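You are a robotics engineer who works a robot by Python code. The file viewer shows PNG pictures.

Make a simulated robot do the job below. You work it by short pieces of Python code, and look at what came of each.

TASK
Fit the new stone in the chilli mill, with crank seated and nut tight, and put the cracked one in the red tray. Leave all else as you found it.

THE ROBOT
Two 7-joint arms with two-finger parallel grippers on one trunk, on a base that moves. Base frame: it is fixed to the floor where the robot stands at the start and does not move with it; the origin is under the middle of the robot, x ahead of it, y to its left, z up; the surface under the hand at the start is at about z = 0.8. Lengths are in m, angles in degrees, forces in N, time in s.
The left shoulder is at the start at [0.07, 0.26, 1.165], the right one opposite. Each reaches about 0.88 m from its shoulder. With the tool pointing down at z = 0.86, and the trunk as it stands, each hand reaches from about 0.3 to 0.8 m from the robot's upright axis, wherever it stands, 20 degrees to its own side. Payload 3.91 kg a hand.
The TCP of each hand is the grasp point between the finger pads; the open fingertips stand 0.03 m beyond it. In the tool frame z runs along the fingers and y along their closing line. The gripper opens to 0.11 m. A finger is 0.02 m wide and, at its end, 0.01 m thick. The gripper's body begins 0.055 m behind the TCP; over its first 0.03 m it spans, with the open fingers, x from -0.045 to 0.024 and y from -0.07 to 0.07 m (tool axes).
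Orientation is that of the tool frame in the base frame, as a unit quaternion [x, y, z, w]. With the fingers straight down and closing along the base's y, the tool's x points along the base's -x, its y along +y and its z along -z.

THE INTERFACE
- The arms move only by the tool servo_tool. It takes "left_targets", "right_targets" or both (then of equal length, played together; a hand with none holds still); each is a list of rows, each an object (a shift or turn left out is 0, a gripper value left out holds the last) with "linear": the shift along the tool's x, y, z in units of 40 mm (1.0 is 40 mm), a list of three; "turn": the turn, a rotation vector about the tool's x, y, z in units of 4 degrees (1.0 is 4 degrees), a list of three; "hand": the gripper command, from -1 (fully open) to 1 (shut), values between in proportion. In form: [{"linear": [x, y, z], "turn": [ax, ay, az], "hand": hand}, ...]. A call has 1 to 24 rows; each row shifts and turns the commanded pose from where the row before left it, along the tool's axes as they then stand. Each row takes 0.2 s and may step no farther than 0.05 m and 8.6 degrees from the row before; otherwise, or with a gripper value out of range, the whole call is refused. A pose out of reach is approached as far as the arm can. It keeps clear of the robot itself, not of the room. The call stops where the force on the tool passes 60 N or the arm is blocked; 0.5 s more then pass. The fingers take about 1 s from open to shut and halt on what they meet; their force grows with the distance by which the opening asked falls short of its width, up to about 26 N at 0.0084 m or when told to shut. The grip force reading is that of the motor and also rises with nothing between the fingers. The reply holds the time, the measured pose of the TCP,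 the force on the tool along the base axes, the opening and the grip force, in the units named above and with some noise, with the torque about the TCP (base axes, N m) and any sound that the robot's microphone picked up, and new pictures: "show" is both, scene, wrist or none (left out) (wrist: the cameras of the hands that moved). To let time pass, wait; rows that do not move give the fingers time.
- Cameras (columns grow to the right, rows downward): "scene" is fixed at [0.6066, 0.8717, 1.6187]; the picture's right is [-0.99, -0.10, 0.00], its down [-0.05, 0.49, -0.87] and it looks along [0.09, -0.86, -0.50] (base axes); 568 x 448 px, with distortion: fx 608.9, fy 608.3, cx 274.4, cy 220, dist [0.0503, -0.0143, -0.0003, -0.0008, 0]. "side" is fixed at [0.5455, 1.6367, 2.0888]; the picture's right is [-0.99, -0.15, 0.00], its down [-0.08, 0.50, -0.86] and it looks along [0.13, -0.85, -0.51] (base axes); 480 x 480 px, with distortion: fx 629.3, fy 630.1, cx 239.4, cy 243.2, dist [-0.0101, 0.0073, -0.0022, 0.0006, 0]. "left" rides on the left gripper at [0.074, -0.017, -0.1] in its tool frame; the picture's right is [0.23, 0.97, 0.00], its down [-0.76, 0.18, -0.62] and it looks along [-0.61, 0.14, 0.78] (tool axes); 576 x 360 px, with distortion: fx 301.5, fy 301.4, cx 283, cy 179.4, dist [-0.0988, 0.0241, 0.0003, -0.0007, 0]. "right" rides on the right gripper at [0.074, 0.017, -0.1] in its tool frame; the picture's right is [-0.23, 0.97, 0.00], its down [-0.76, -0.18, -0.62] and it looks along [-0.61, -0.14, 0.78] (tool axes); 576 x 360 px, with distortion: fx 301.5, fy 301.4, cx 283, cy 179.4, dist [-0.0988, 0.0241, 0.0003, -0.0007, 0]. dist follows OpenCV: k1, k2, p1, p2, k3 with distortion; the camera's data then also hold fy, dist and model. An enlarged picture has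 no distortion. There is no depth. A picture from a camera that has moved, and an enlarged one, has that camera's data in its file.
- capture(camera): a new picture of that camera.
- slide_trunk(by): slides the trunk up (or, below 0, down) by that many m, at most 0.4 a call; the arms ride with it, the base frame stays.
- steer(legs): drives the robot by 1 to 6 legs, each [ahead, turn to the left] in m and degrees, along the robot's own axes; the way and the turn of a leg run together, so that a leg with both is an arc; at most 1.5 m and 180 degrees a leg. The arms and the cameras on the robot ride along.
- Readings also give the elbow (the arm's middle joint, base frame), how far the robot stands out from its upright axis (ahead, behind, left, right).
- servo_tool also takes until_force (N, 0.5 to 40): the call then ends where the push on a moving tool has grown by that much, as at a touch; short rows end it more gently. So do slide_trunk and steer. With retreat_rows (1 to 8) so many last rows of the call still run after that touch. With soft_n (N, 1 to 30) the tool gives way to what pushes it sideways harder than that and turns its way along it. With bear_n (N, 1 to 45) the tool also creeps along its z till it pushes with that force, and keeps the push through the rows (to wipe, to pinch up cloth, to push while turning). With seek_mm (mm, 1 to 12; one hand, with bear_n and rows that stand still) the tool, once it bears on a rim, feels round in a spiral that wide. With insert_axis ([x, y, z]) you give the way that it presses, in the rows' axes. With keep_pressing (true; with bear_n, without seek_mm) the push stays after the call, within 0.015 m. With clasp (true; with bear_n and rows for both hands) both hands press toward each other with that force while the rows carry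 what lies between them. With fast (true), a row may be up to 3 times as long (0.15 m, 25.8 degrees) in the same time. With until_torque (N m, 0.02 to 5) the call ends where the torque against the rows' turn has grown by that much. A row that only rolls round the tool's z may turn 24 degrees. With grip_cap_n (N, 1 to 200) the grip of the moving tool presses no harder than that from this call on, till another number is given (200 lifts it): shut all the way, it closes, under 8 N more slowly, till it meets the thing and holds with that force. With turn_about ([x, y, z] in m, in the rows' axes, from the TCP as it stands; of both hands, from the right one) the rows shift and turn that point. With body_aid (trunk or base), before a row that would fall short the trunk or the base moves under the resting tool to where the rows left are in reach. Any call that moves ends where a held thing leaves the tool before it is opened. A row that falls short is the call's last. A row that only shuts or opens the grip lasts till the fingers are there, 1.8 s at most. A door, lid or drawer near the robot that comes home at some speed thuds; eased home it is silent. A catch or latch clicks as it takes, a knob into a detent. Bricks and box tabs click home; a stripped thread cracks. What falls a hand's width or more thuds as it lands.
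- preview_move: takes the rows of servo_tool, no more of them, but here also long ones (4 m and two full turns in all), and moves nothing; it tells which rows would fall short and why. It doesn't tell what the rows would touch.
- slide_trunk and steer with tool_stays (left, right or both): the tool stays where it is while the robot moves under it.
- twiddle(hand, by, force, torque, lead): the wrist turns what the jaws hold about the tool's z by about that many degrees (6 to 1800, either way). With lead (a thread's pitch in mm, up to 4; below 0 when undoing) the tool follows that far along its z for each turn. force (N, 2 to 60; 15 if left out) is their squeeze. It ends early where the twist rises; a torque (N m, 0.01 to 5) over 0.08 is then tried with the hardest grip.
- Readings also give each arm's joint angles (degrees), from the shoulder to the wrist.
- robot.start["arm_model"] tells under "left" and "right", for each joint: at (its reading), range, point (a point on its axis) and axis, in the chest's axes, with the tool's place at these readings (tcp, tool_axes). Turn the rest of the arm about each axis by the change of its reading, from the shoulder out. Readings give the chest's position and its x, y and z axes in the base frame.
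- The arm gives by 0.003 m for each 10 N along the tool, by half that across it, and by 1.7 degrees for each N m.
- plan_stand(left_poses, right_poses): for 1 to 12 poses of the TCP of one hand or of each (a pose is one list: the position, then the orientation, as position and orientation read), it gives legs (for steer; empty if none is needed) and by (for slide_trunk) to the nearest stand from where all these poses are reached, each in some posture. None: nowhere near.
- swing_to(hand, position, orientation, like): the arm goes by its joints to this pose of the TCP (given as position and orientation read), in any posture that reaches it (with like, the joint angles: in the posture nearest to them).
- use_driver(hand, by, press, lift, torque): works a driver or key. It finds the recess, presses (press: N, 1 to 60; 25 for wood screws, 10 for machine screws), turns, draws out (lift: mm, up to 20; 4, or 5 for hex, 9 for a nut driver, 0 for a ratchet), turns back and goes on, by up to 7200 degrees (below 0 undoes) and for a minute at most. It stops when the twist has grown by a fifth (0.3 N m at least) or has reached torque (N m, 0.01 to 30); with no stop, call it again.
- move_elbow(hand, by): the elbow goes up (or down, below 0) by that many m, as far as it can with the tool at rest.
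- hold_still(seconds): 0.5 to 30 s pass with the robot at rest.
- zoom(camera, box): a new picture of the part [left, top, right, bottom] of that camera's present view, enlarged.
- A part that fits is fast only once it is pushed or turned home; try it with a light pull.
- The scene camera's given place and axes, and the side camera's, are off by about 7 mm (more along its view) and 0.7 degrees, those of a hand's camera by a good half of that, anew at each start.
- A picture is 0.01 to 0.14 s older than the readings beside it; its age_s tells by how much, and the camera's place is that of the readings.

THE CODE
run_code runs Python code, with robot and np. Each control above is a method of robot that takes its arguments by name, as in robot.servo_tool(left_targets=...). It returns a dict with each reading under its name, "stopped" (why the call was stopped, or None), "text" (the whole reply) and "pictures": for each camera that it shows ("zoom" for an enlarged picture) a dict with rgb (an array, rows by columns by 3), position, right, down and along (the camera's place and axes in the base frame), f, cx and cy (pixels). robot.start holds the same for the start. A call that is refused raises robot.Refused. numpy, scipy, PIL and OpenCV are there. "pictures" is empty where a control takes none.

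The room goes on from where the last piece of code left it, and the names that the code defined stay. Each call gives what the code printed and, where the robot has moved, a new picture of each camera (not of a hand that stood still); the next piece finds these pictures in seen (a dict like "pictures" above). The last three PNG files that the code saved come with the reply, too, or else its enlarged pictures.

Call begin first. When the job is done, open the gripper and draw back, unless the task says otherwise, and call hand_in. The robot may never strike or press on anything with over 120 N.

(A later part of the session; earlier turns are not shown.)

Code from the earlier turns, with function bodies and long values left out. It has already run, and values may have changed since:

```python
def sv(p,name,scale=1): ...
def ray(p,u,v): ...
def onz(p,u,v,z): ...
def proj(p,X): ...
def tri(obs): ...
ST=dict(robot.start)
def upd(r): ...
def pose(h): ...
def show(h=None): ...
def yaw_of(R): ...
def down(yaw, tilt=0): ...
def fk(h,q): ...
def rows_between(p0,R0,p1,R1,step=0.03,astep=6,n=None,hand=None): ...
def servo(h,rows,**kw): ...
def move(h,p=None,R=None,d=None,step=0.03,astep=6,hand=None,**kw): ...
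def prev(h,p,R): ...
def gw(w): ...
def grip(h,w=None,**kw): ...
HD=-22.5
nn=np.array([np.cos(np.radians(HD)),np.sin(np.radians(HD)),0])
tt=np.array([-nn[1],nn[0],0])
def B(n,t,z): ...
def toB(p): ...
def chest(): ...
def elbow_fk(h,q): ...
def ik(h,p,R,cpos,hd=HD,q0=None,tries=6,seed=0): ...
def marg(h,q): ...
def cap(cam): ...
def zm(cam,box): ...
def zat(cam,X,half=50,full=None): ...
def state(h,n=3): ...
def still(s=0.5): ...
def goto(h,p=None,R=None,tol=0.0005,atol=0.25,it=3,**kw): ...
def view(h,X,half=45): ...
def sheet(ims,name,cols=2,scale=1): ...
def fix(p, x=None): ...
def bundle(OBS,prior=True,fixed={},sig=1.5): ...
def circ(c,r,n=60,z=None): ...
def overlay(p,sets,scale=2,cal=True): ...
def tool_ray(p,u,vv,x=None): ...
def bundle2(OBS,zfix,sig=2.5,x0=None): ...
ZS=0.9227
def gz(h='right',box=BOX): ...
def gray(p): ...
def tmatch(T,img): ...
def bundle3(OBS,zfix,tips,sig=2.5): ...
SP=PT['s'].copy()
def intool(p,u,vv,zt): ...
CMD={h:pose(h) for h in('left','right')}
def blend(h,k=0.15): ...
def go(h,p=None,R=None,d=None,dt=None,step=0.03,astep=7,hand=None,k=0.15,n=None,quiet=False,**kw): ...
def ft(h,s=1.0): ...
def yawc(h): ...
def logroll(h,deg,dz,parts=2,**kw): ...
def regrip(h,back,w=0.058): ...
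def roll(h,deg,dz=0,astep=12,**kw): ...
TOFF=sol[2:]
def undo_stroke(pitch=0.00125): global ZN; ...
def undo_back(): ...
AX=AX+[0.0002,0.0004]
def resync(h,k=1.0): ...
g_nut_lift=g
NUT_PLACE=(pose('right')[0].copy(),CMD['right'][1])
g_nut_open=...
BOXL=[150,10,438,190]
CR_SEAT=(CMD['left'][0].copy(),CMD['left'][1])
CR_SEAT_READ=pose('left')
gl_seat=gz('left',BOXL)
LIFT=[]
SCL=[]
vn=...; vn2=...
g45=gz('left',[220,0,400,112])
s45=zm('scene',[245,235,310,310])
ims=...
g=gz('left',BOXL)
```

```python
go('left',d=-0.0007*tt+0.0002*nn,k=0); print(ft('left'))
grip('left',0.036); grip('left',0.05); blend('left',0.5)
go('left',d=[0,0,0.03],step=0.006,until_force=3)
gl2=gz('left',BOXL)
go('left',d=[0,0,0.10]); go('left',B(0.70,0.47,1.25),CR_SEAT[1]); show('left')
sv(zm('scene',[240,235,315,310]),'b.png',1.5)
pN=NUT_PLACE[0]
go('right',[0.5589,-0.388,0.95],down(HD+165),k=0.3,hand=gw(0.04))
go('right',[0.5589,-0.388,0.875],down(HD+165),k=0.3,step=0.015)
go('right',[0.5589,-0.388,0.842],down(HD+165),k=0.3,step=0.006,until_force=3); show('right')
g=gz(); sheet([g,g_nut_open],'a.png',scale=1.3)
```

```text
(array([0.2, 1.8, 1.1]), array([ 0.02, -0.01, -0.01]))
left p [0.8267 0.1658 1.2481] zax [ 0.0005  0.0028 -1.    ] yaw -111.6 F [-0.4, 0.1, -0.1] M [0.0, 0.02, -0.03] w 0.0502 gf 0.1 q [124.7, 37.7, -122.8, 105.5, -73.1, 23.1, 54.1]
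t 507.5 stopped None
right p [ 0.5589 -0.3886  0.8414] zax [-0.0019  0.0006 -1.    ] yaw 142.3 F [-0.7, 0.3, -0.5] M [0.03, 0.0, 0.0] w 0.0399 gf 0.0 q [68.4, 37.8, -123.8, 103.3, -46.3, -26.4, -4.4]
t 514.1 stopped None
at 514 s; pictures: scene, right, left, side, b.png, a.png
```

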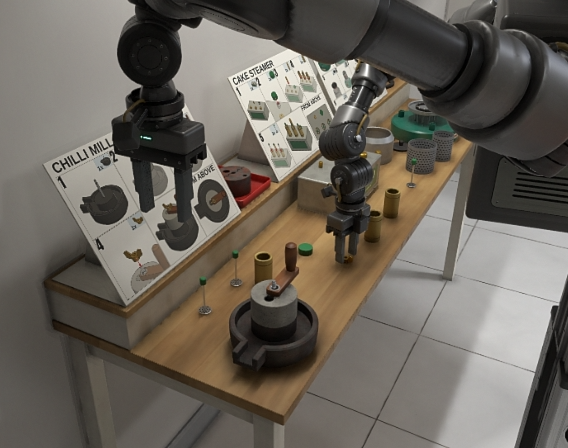

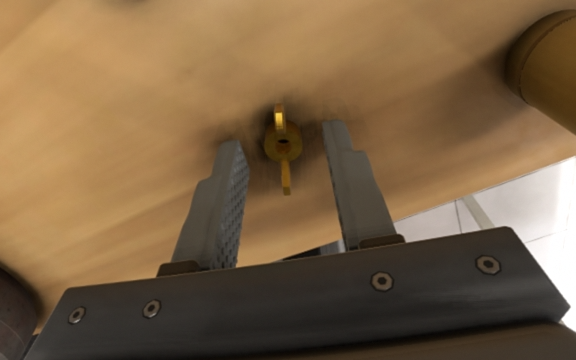

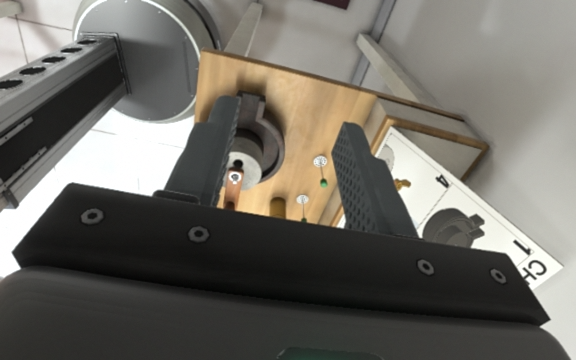

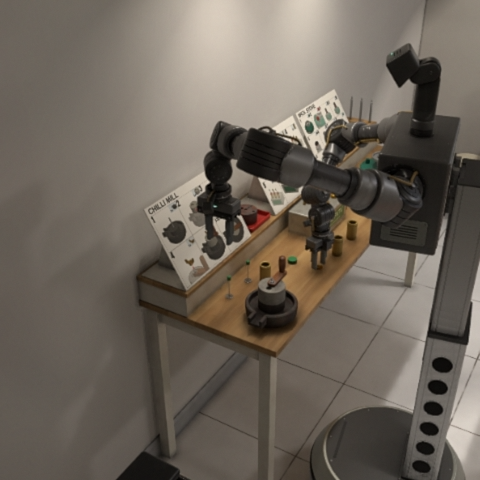

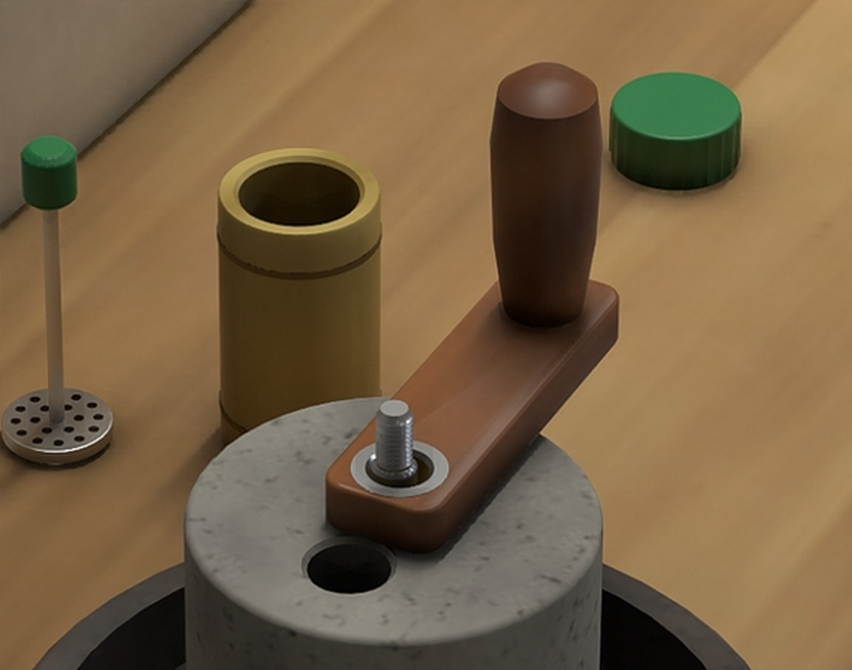

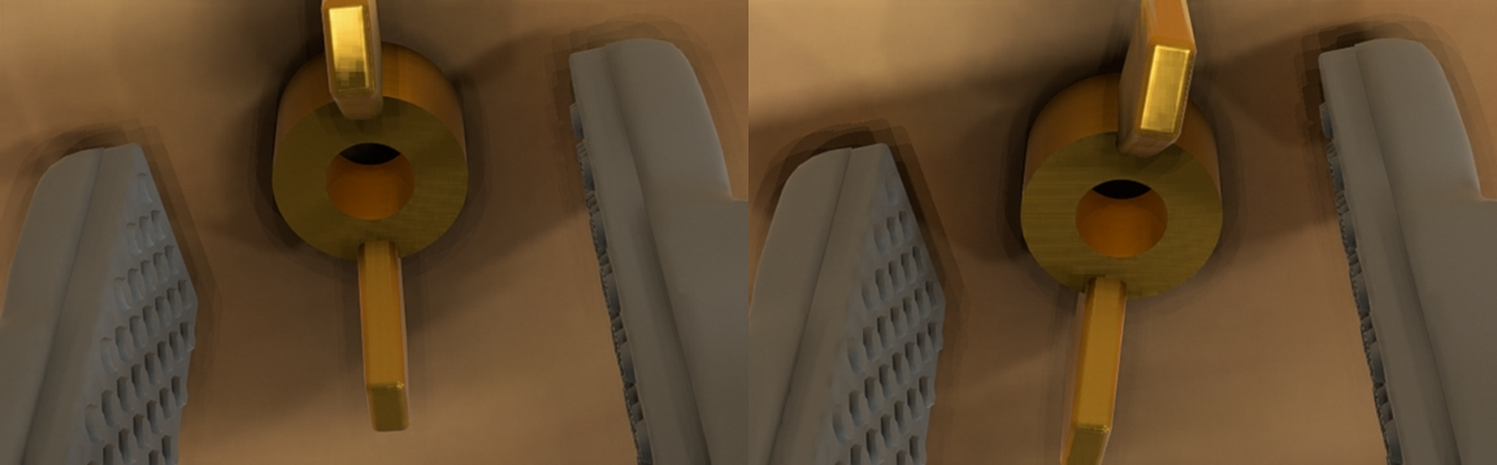

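```python
go('right',[0.5589,-0.388,0.834],down(HD+162),k=0.1,step=0.002,until_force=3); show('right')
g=gz(); sv(g,'a.png',2)
for uv,z in[((286.5,167),0.8361),((285,139),0.8415)]: print(intool(g,*uv,z-0.8125))
print(TOFF)
```

```text
right p [ 0.5586 -0.3882  0.8322] zax [-0.0038  0.0014 -1.    ] yaw 139.5 F [-0.9, 0.7, 0.6] M [0.0, -0.01, 0.02] w 0.0399 gf 0.0 q [67.2, 37.5, -123.3, 101.8, -45.8, -26.2, -2.7]
t 515.9 stopped None
[0.     0.0004 0.0236]
[0.0008 0.0003 0.029 ]
[-0.0012  0.0013]
at 516 s; pictures: scene, right, side, a.png
```

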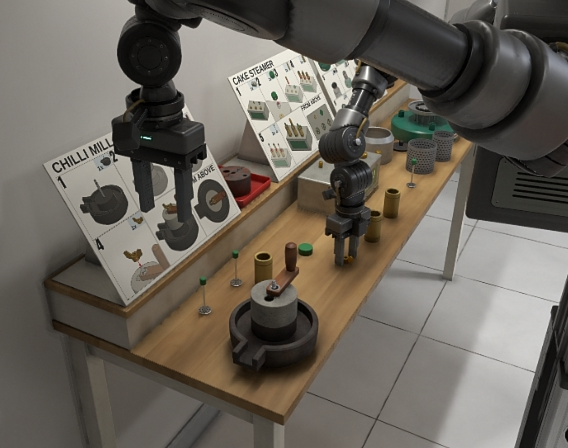

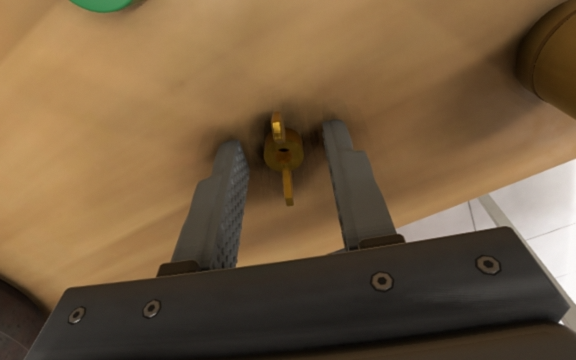

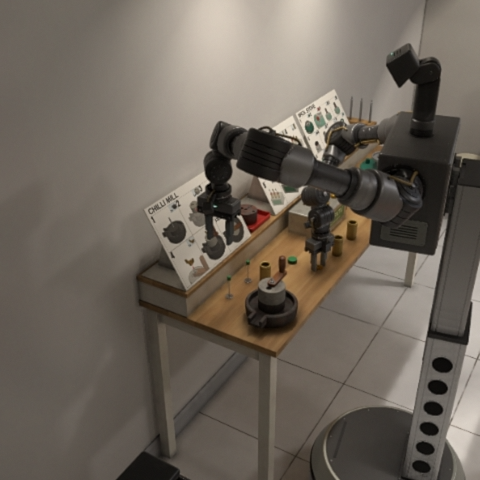

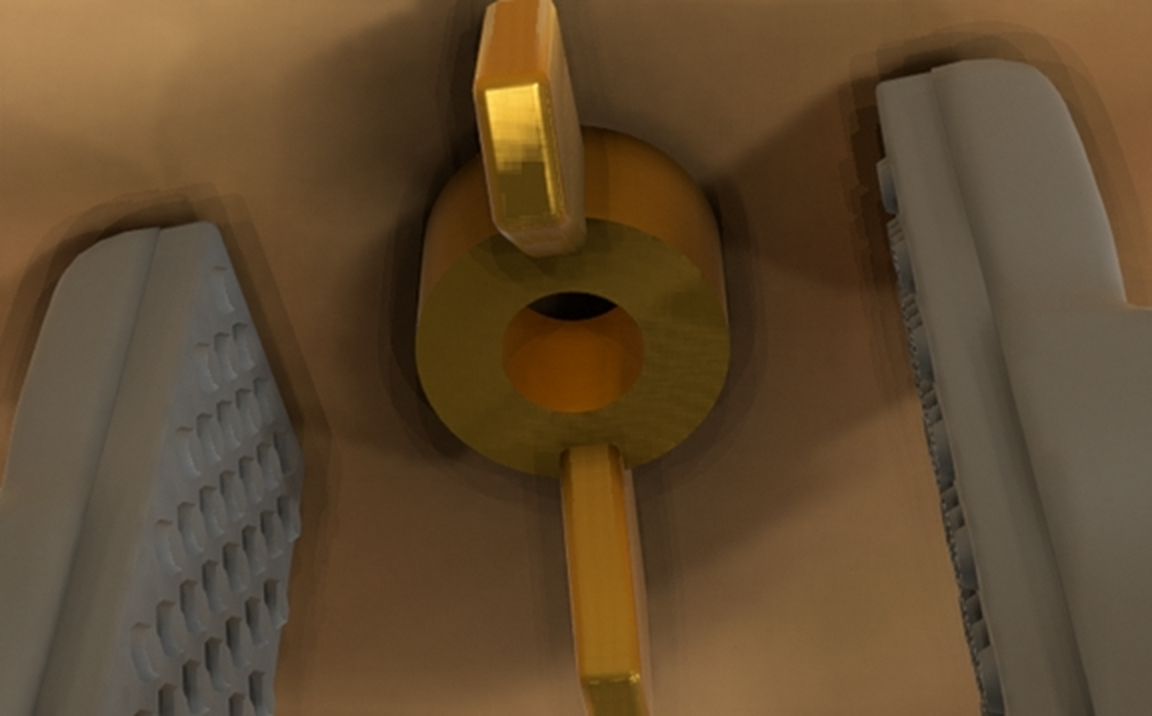

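```python
print(intool(g,286.5,176,0.8332-0.8125))
go('right',dt=[0.0012,-0.0003,0],k=0)
grip('right',0.024); grip('right',None,grip_cap_n=8); grip('right',None,grip_cap_n=200); print(ft('right'),ST['right_grip_width'])
Z_PICK=(CMD['right'][0][2]+pose('right')[0][2])/2; print(Z_PICK)
g1=gz()
go('right',d=[0,0,0.03],step=0.01); g2=gz()
go('right',[0.5589,-0.388,1.06]); roll('right',280-yawc('right'),astep=15)
go('right',[AX[0],AX[1],1.06],down(HD+280),k=0.3,step=0.025)
go('right',[AX[0],AX[1],1.015],down(HD+280),k=0.3,step=0.012)
go('right',[AX[0],AX[1],0.995],down(HD+280),k=0.3,step=0.004,until_force=3); show('right')
g3=gz('right',[212,82,356,172]); sheet([g1,g2,g3,g_nut_lift],'a.png')
sv(zm('scene',[245,250,305,310]),'b.png',1.5)
```

```text
[0.0006 0.0006 0.0207]
(array([-0.9, -0.1, -0.7]), array([ 0.  ,  0.  , -0.04])) 0.018
0.8332597540131507
right p [ 0.7038 -0.0777  0.9954] zax [-0.0025  0.0031 -1.    ] yaw -102.3 F [-1.0, -1.1, -0.6] M [0.0, -0.02, 0.02] w 0.018 gf 25.1 q [88.6, -10.3, -115.8, 85.3, -64.3, 0.8, -83.9]
t 534.7 stopped None
at 535 s; pictures: scene, right, side, a.png, b.png
```

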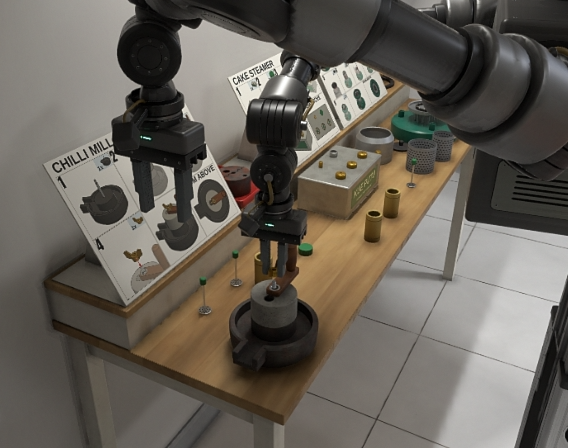

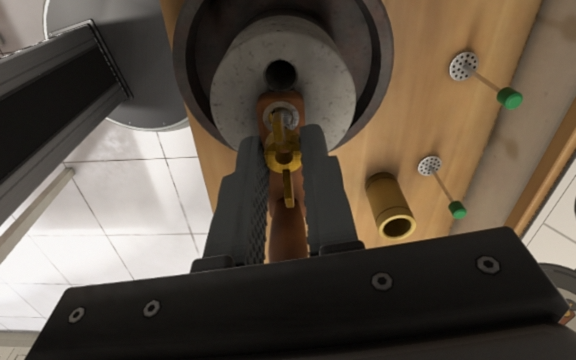

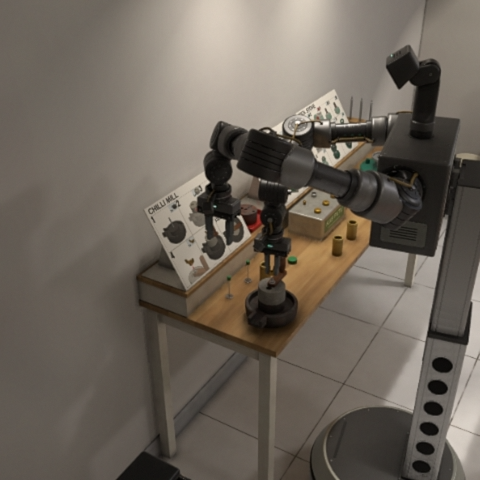

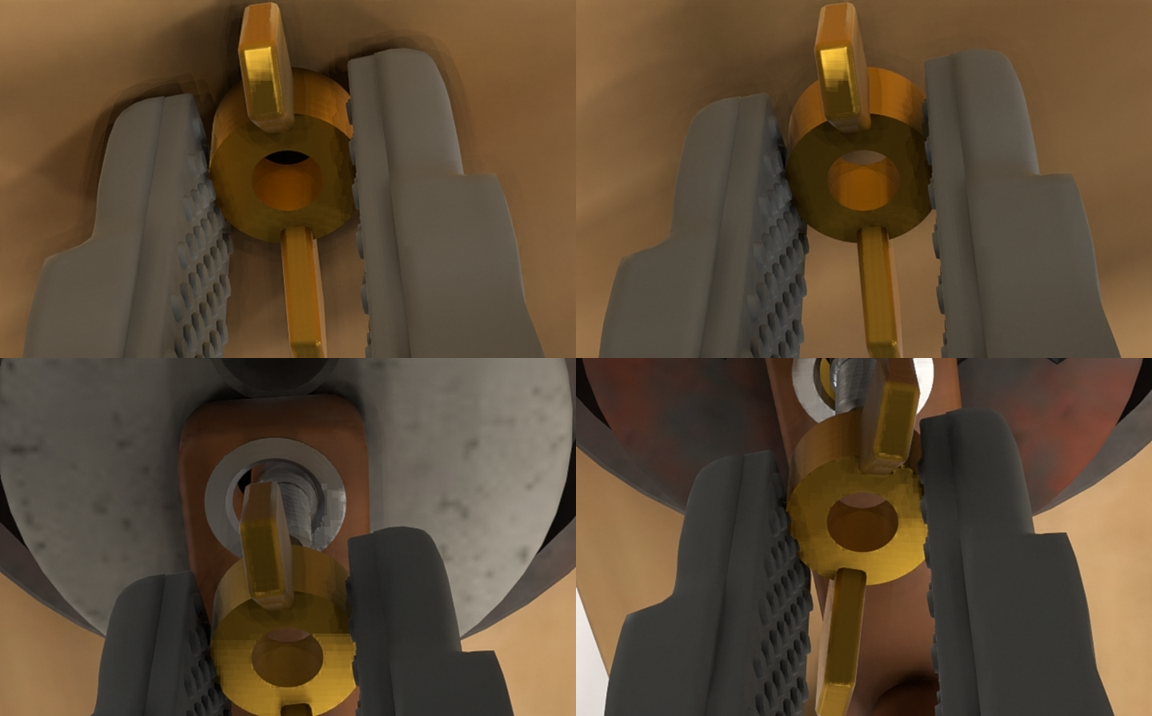

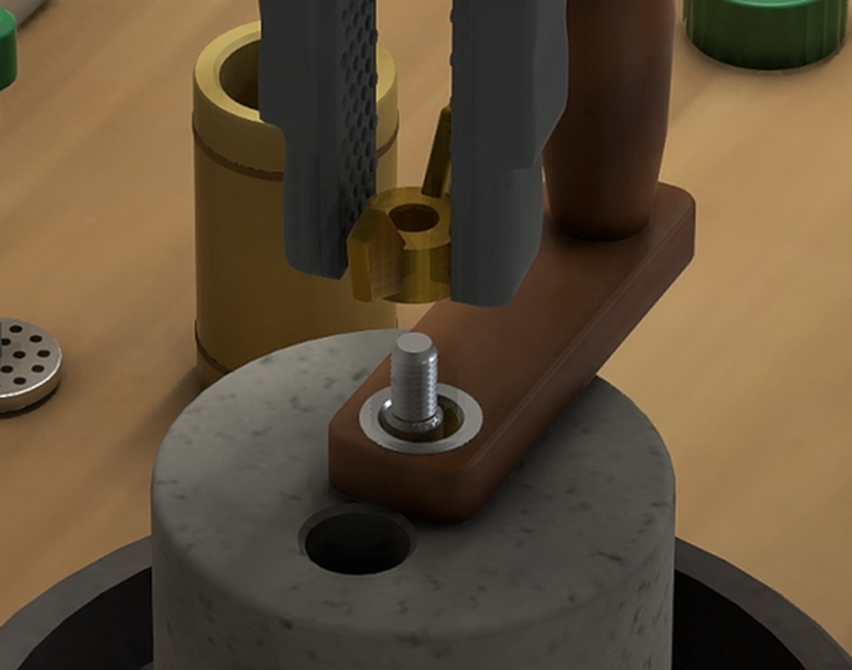

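```python
F0,M0=ft('right',1.5); print('tare',F0,M0)
r=go('right',d=[0,0,-0.010],step=0.001,k=0,until_force=3); print(ft('right'),pose('right')[0])
ga=gz(); sa=zm('scene',[250,260,300,310])
if not r['stopped']:
    r=go('right',d=[0,0,-0.014],step=0.0006,k=0,until_force=3); print(ft('right'),pose('right')[0],CMD['right'][0])
gb=gz(); sb=zm('scene',[250,260,300,310])
sheet([ga,gb,sa,sb],'a.png')
```

```text
tare [-0.1 -0.6 -0.4] [-0.01  0.02  0.01]
(array([-0.2, -0.2, -0.4]), array([ 0.01, -0.01,  0.02])) [ 0.7043 -0.0764  0.9845]
STOP stopped in row 21 (right hand): the force on the tool changed by as much as was asked; the commanded pose now lies on the row's line, as far along as the tool got []
(array([-1.1, -0.4,  1. ]), array([ 0.  ,  0.05, -0.01])) [ 0.7042 -0.0759  0.9742] [ 0.7039 -0.0772  0.9742]
at 547 s; pictures: scene, right, side, a.png
```

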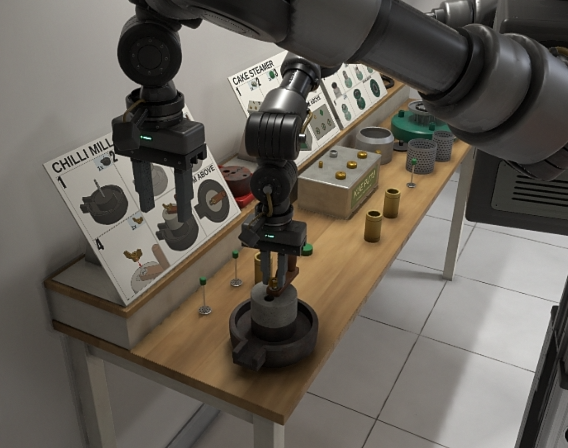

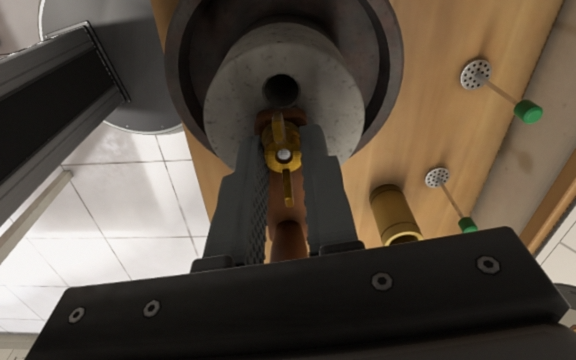

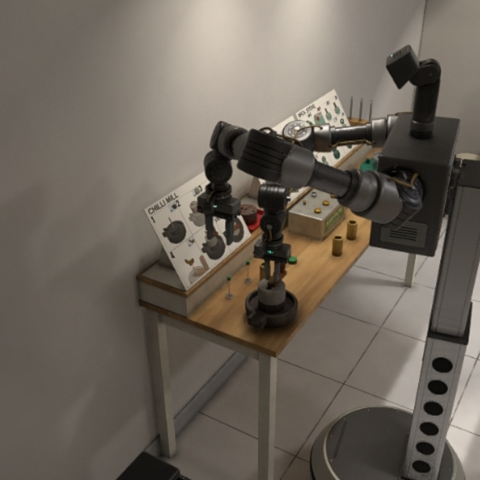

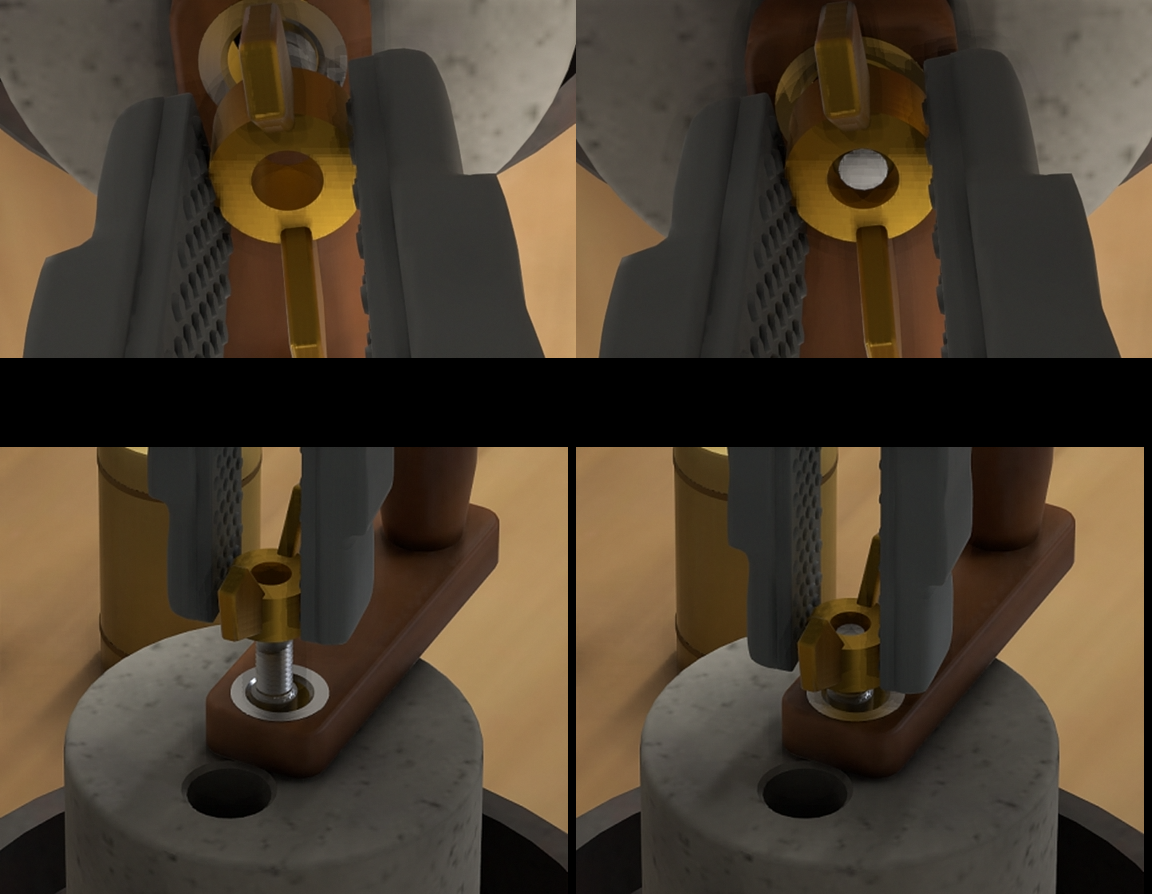

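```python
go('right',d=[-0.0001,0,-0.001],k=0); print(ft('right'))
logroll('right',-200,-0.0007,parts=4,until_torque=0.15)
fa=ft('right')[0]; za_=pose('right')[0][2]
go('right',d=[0,0,0.0025],step=0.001,k=0); fb=ft('right')[0]; print('rest',fa,'pull',fb,za_,pose('right')[0][2],yawc('right'))
gb=gz(); sb=zm('scene',[250,260,300,310]); sheet([gb,sb],'a.png',scale=1.3)
```

```text
(array([-0.5,  2.1,  2.9]), array([-0.02,  0.08,  0.04]))
  yaw 230 [-1.5, 0.7, 3.0] -0.01 [-2.1, 0.2, 3.1] 0.05 0.018 
  yaw 180 [2.3, -0.3, -0.7] 0.0 [2.4, 0.4, 1.2] 0.04 0.018 
  yaw 130 [-0.8, -1.0, 1.0] 0.0 [-0.3, -0.5, 0.7] -0.04 0.0179 
  yaw 80 [-1.1, 1.6, -0.8] 0.03 [-1.4, 2.3, -0.5] -0.02 0.0179 
rest [-0.8  2.3  0.6] pull [-1.9 -0.6 -5.4] 0.9732 0.9732 80.07467147881496
at 560 s; pictures: scene, right, side, a.png
```

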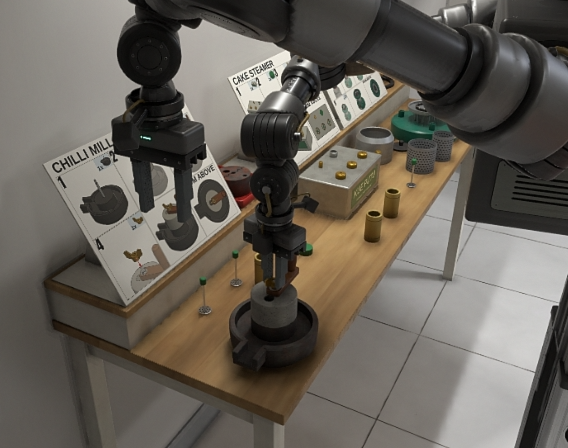

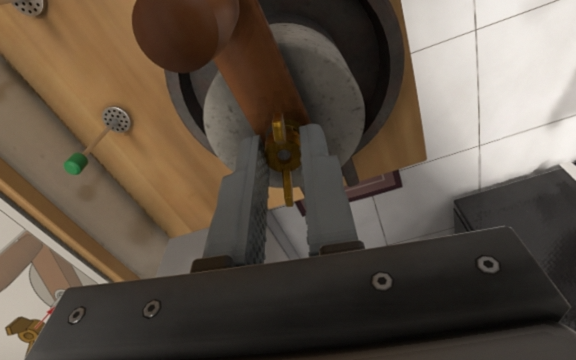

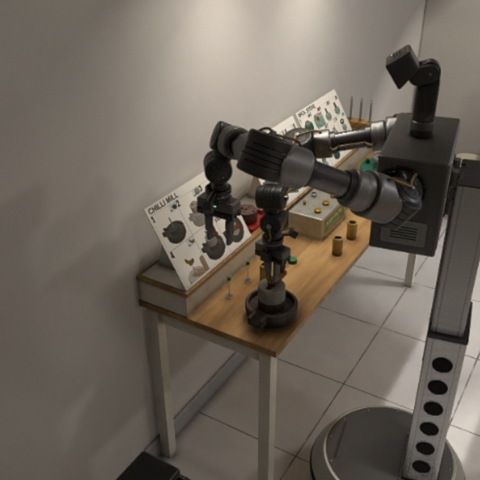

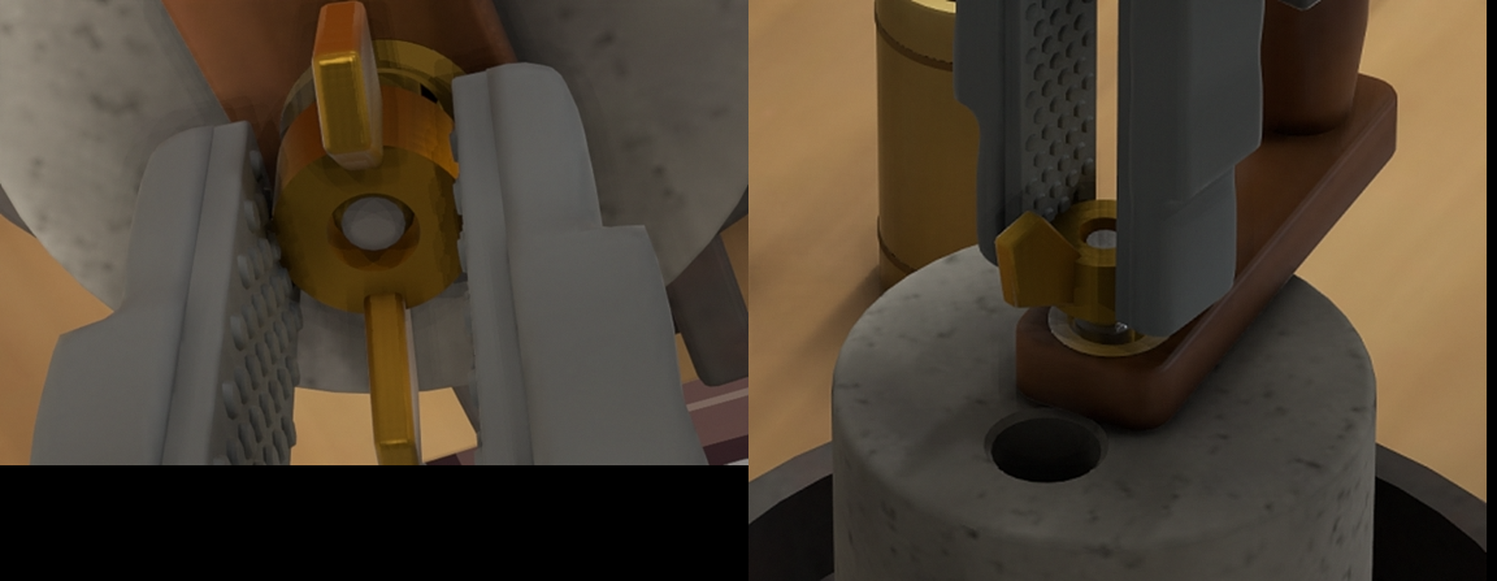

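```python
go('right',d=[0,0,-0.002],step=0.001,k=0)
ZT=0.9735; G=[]; turned=200
def do_up(start=258,deg=180,tq=0.15):
    global ZT,turned
    grip('right',0.058); zs=[pose('right')[0]]
    d=start-yawc('right')
    roll('right',d/2,astep=20); zs.append(pose('right')[0]); roll('right',d/2,astep=20); zs.append(pose('right')[0])
    pm=np.mean(zs,0); p,R=CMD['right']; CMD['right']=(p+np.array([.3,.3,.7])*(pm-p),R)
    go('right',[AX[0],AX[1],ZT],k=0)
    grip('right',None); f1=ft('right',.5)[0]
    y0=yawc('right')
    r=roll('right',-deg,-0.00125*deg/360,astep=10,until_torque=tq); a=y0-yawc('right'); turned+=a; ZT-=0.00125*a/360
    print('pm',pm,'grip',f1,'end',r['right_ft_force'],r['right_moment'][2],'rest',ft('right',.5),'w',ST['right_grip_width'],'turned %.0f'%turned,[l for l in r['text'].split('\n') if 'sound' in l or 'hear' in l])
    G.append(gz())
    return r
for i in range(4):
    r=do_up()
    if r['stopped']: break
sheet(G,'a.png'); sv(zm('scene',[250,260,300,310]),'b.png',1.3)
```

```text
pm [ 0.7039 -0.0767  0.9733] grip [-1.7  1.2  0.1] end [-1.7, -1.3, 0.0] 0.01 rest (array([-1.4,  0.4, -0.5]), array([-0.04, -0.01,  0.  ])) w 0.0179 turned 380 []
pm [ 0.7049 -0.0772  0.9739] grip [-0.7 -0.4  0.2] end [-3.8, -1.2, -0.4] 0.04 rest (array([-3.9, -0.9,  0.2]), array([-0.07,  0.  , -0.03])) w 0.0178 turned 560 []
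pm [ 0.7041 -0.077   0.9734] grip [ 1.4  0.7 -0.3] end [-2.7, -1.2, 0.4] 0.06 rest (array([-1.7,  0.3, -0.1]), array([ 0.01,  0.  , -0.03])) w 0.0176 turned 740 []
pm [ 0.7034 -0.0769  0.972 ] grip [-2.   1.6  0.6] end [-1.1, 0.0, -1.1] 0.03 rest (array([-0.8, -0.9,  0.5]), array([ 0.02,  0.02, -0.02])) w 0.0178 turned 920 []
at 610 s; pictures: scene, side, a.png, b.png
```

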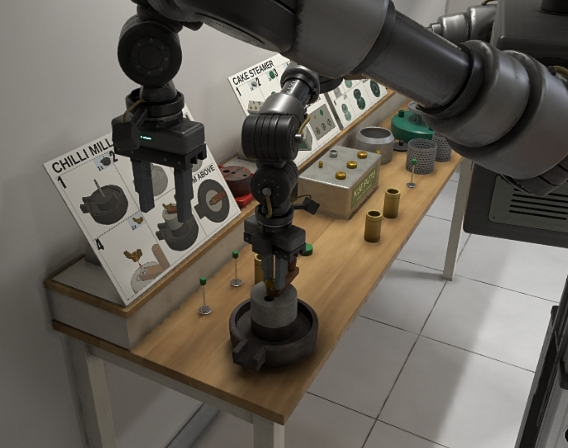

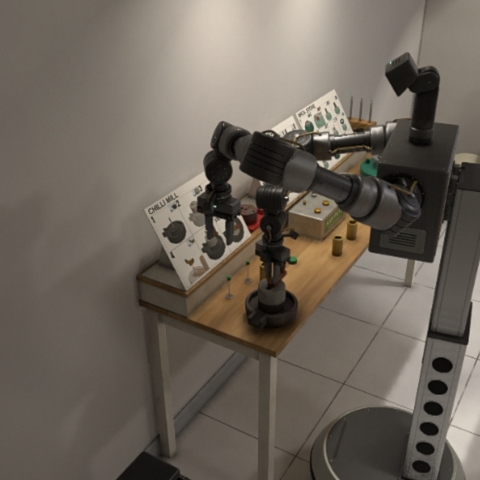

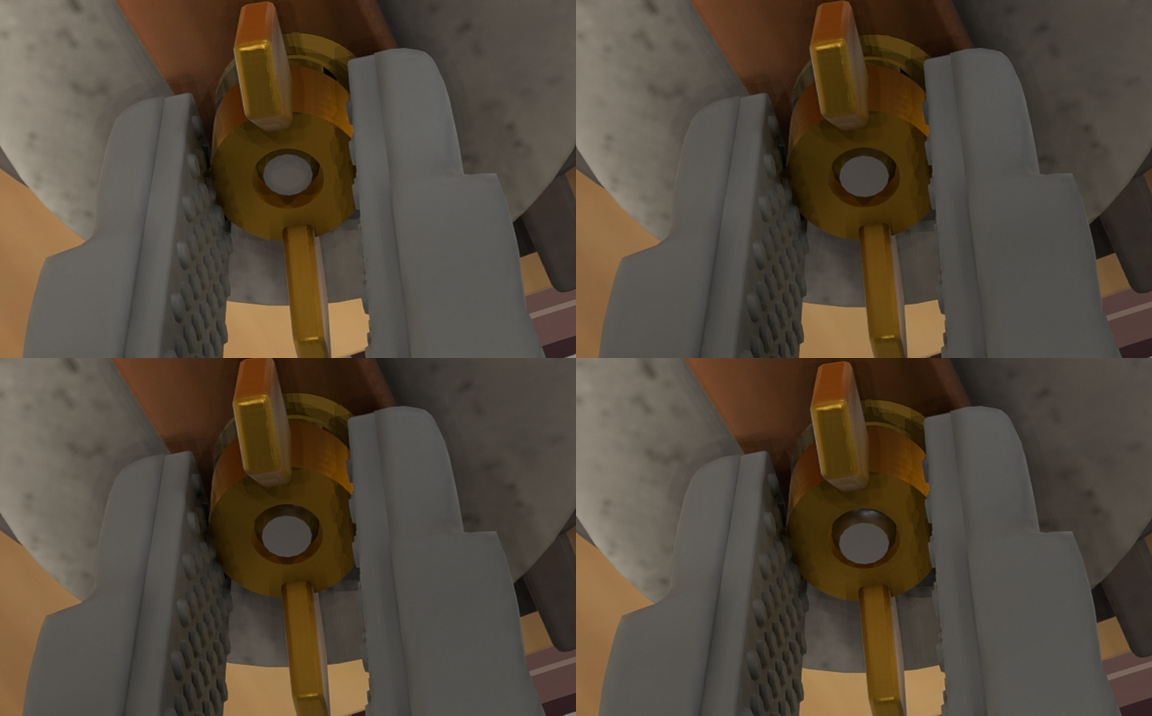

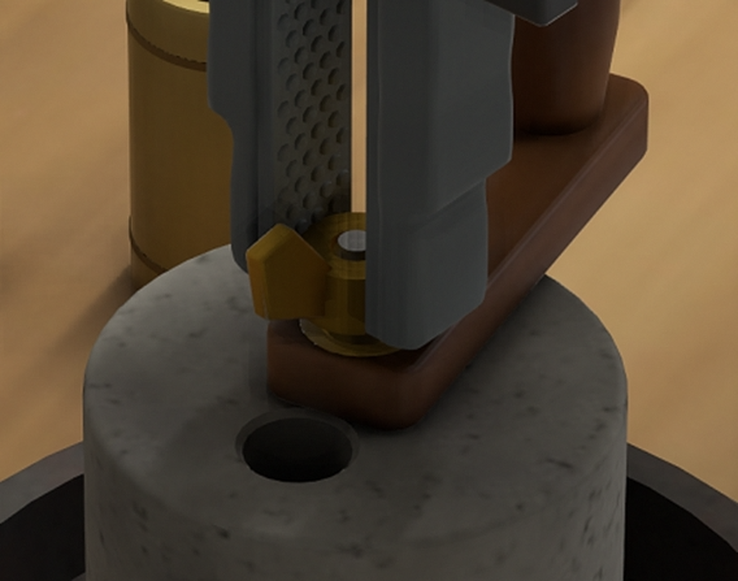

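```python
AX=AX+[-0.0003,0]
G=[]
for i in range(4):
    r=do_up()
    if r['stopped'] or abs(ST['right_moment'][2])>0.12: break
print(ST['chest position'],yawc('right'))
sheet(G,'a.png'); sv(zm('scene',[250,260,300,310]),'b.png',1.3)
```

```text
pm [ 0.7037 -0.0766  0.9716] grip [-0.7  0.3 -0.1] end [-0.5, -3.7, 0.2] 0.04 rest (array([-1.4, -2.2, -1.3]), array([-0.03,  0.09,  0.01])) w 0.018 turned 1100 []
pm [ 0.7038 -0.0765  0.9713] grip [0.  1.2 0. ] end [-1.6, 2.7, 0.0] 0.01 rest (array([-0.7,  2.4, -0.6]), array([ 0.05,  0.02, -0.03])) w 0.0181 turned 1280 []
STOP stopped in row 18 (right hand): the torque grew by the amount asked; the commanded pose is now the measured one []
pm [ 0.7031 -0.0769  0.971 ] grip [-2.9  0.9 -0.9] end [-0.4, 0.3, 0.3] -0.23 rest (array([0.3, 1.5, 0.5]), array([ 0.03,  0.01, -0.18])) w 0.0165 turned 1453 []
[0.2568, -0.0277, 1.3555] 84.85942684212799
at 648 s; pictures: scene, right, side, a.png, b.png
```

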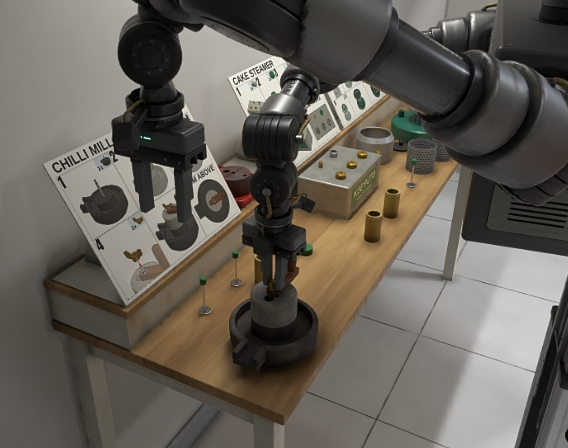

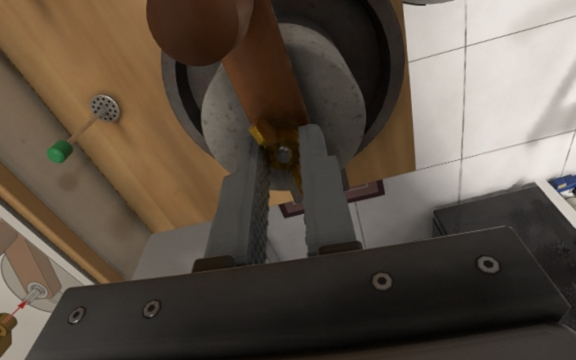

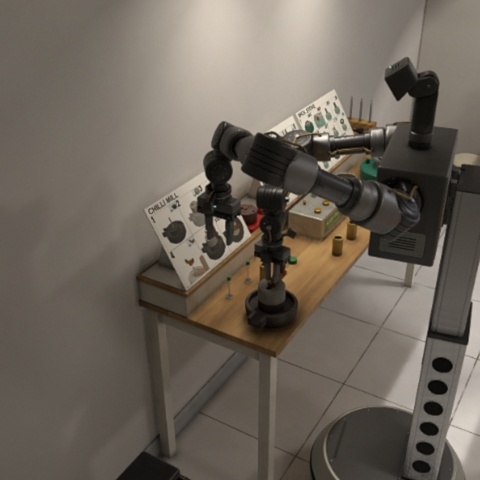

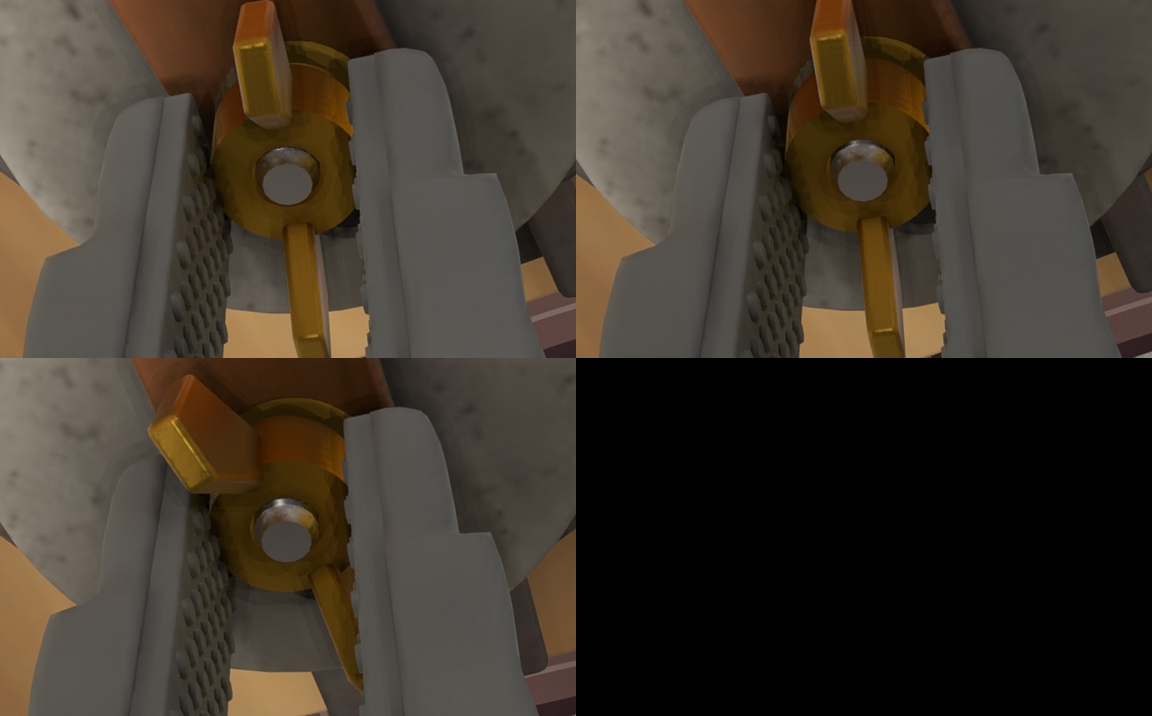

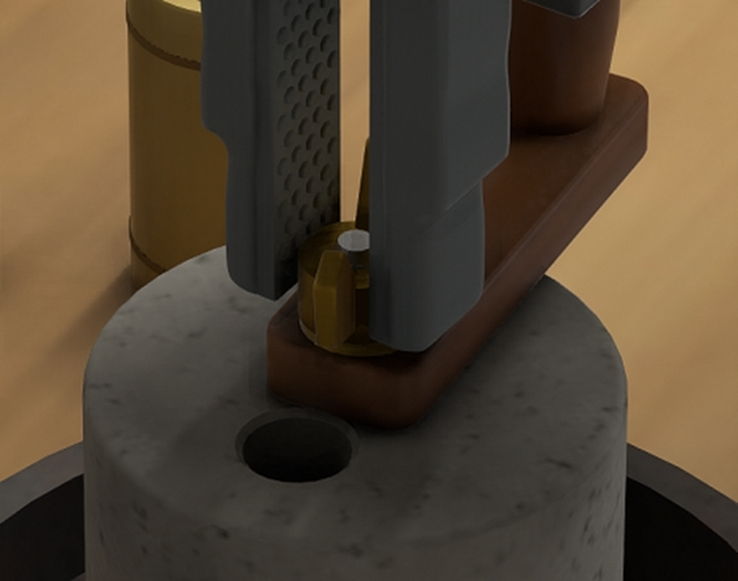

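```python
pm,Rm=pose('right'); CMD['right']=(pm,CMD['right'][1])
sc0=zm('scene',[225,215,325,385])
G=[gz()]; LOG=[]
def tight_steps(n,deg=3,lim=0.42):
    for i in range(n):
        r=roll('right',-deg,astep=1.5); m_end=r['right_moment'][2]; F,M=ft('right',1)
        snd=[l for l in r['text'].split('\n') if 'sound' in l or 'hear' in l]
        print('yaw %.1f'%(yaw_of(pose('right')[1])-HD),'end',m_end,F,M,ST['right_grip_width'],snd or '')
        G.append(gz())
        if M[2]>lim or snd: break
tight_steps(9)
sheet([G[0],G[len(G)//3],G[2*len(G)//3],G[-1]],'a.png')
sc1=zm('scene',[225,215,325,385]); sheet([sc0,sc1],'b.png',scale=1.2)
```

```text
yaw 82.5 end 0.17 [ 0.  -0.4  1.2] [-0.02 -0.05  0.14] 0.0165 
yaw 79.4 end 0.24 [1.3 2.  1.1] [ 0.06 -0.05  0.2 ] 0.0166 
yaw 76.6 end 0.26 [-1.   3.2  0.7] [0.04 0.01 0.24] 0.0166 
yaw 73.7 end 0.29 [-1. -1.  0.] [-0.03  0.06  0.26] 0.0169 
yaw 70.3 end 0.27 [-0.7  0.5  0.1] [0.   0.04 0.19] 0.0174 
yaw 67.8 end 0.26 [-1.5 -0.8  0.2] [-0.01  0.04  0.25] 0.0174 
yaw 64.4 end 0.3 [ 0.1 -0.4  0. ] [-0.04 -0.04  0.28] 0.0175 
yaw 61.7 end 0.33 [-1.  -0.4  3.2] [0.01 0.01 0.27] 0.0175 
yaw 59.0 end 0.43 [-0.8 -2.2  2.1] [-0.05 -0.02  0.43] 0.0178
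at 667 s; pictures: scene, right, side, a.png, b.png
```

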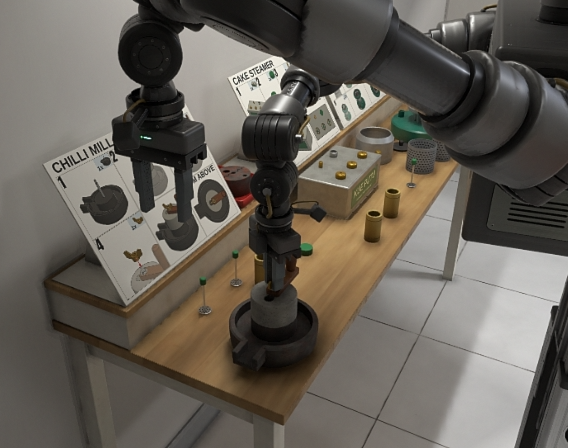

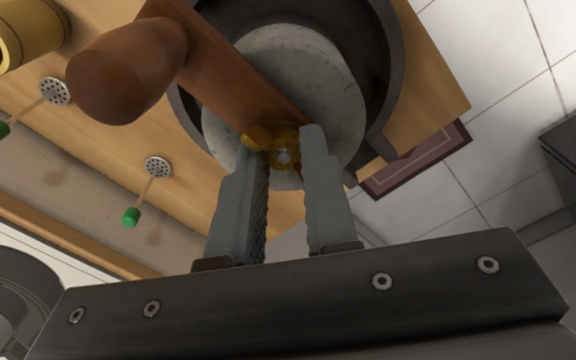

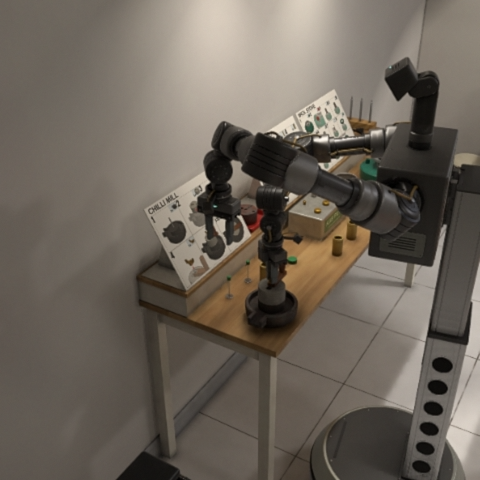

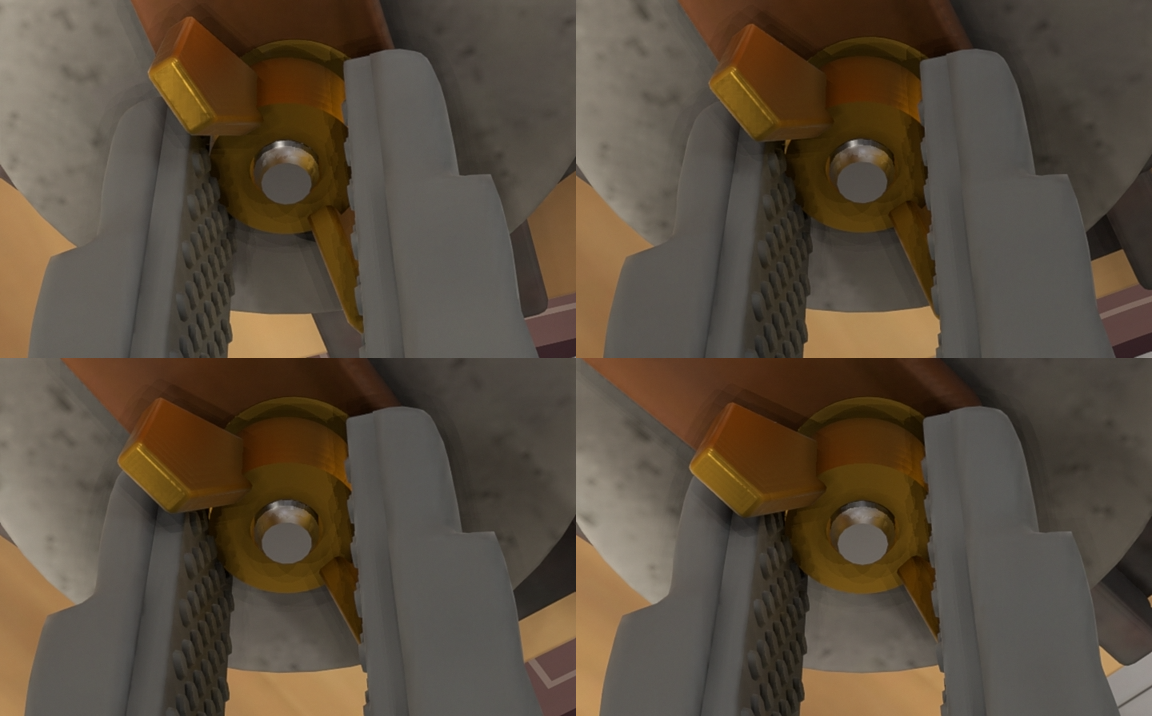

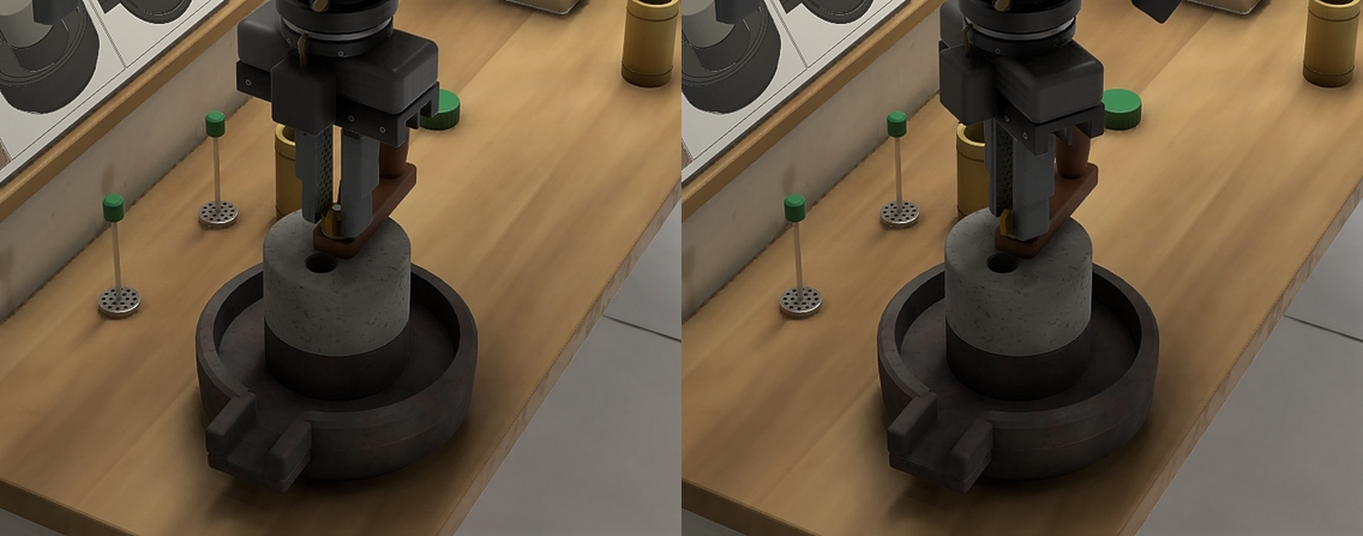

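```python
def wing_angle(g,tip,ctr=(286.5,185)):
    z=g['tcp'][2]; a=intool(g,*tip,0.9695-0.9584); c_=intool(g,*ctr,0.9695-0.950)
    d=a-c_; return yaw_of(g['R'])-HD-np.degrees(np.arctan2(d[1],d[0])),np.hypot(*d[:2])
print([wing_angle(G[i],t_) for i,t_ in zip((0,3,6,9),[(185,95),(172,103),(154,119),(150,122)])])
n0=len(G)
tight_steps(3,deg=2,lim=0.55)
sheet(G[n0-1:],'a.png')
sc1=zm('scene',[225,215,325,385]); sheet([sc0,sc1],'b.png',scale=1.2)
```

```text
[(np.float64(103.56971758205546), np.float64(0.020067429774541394)), (np.float64(100.24277607248914), np.float64(0.020105955080443407)), (np.float64(99.5068682891302), np.float64(0.019891611295006002)), (np.float64(92.24480247524932), np.float64(0.019944132665982734))]
yaw 57.4 end 0.74 [-0.3 -0.9  1.3] [-0.03 -0.02  0.76] 0.0182
at 670 s; pictures: scene, side, a.png, b.png
```

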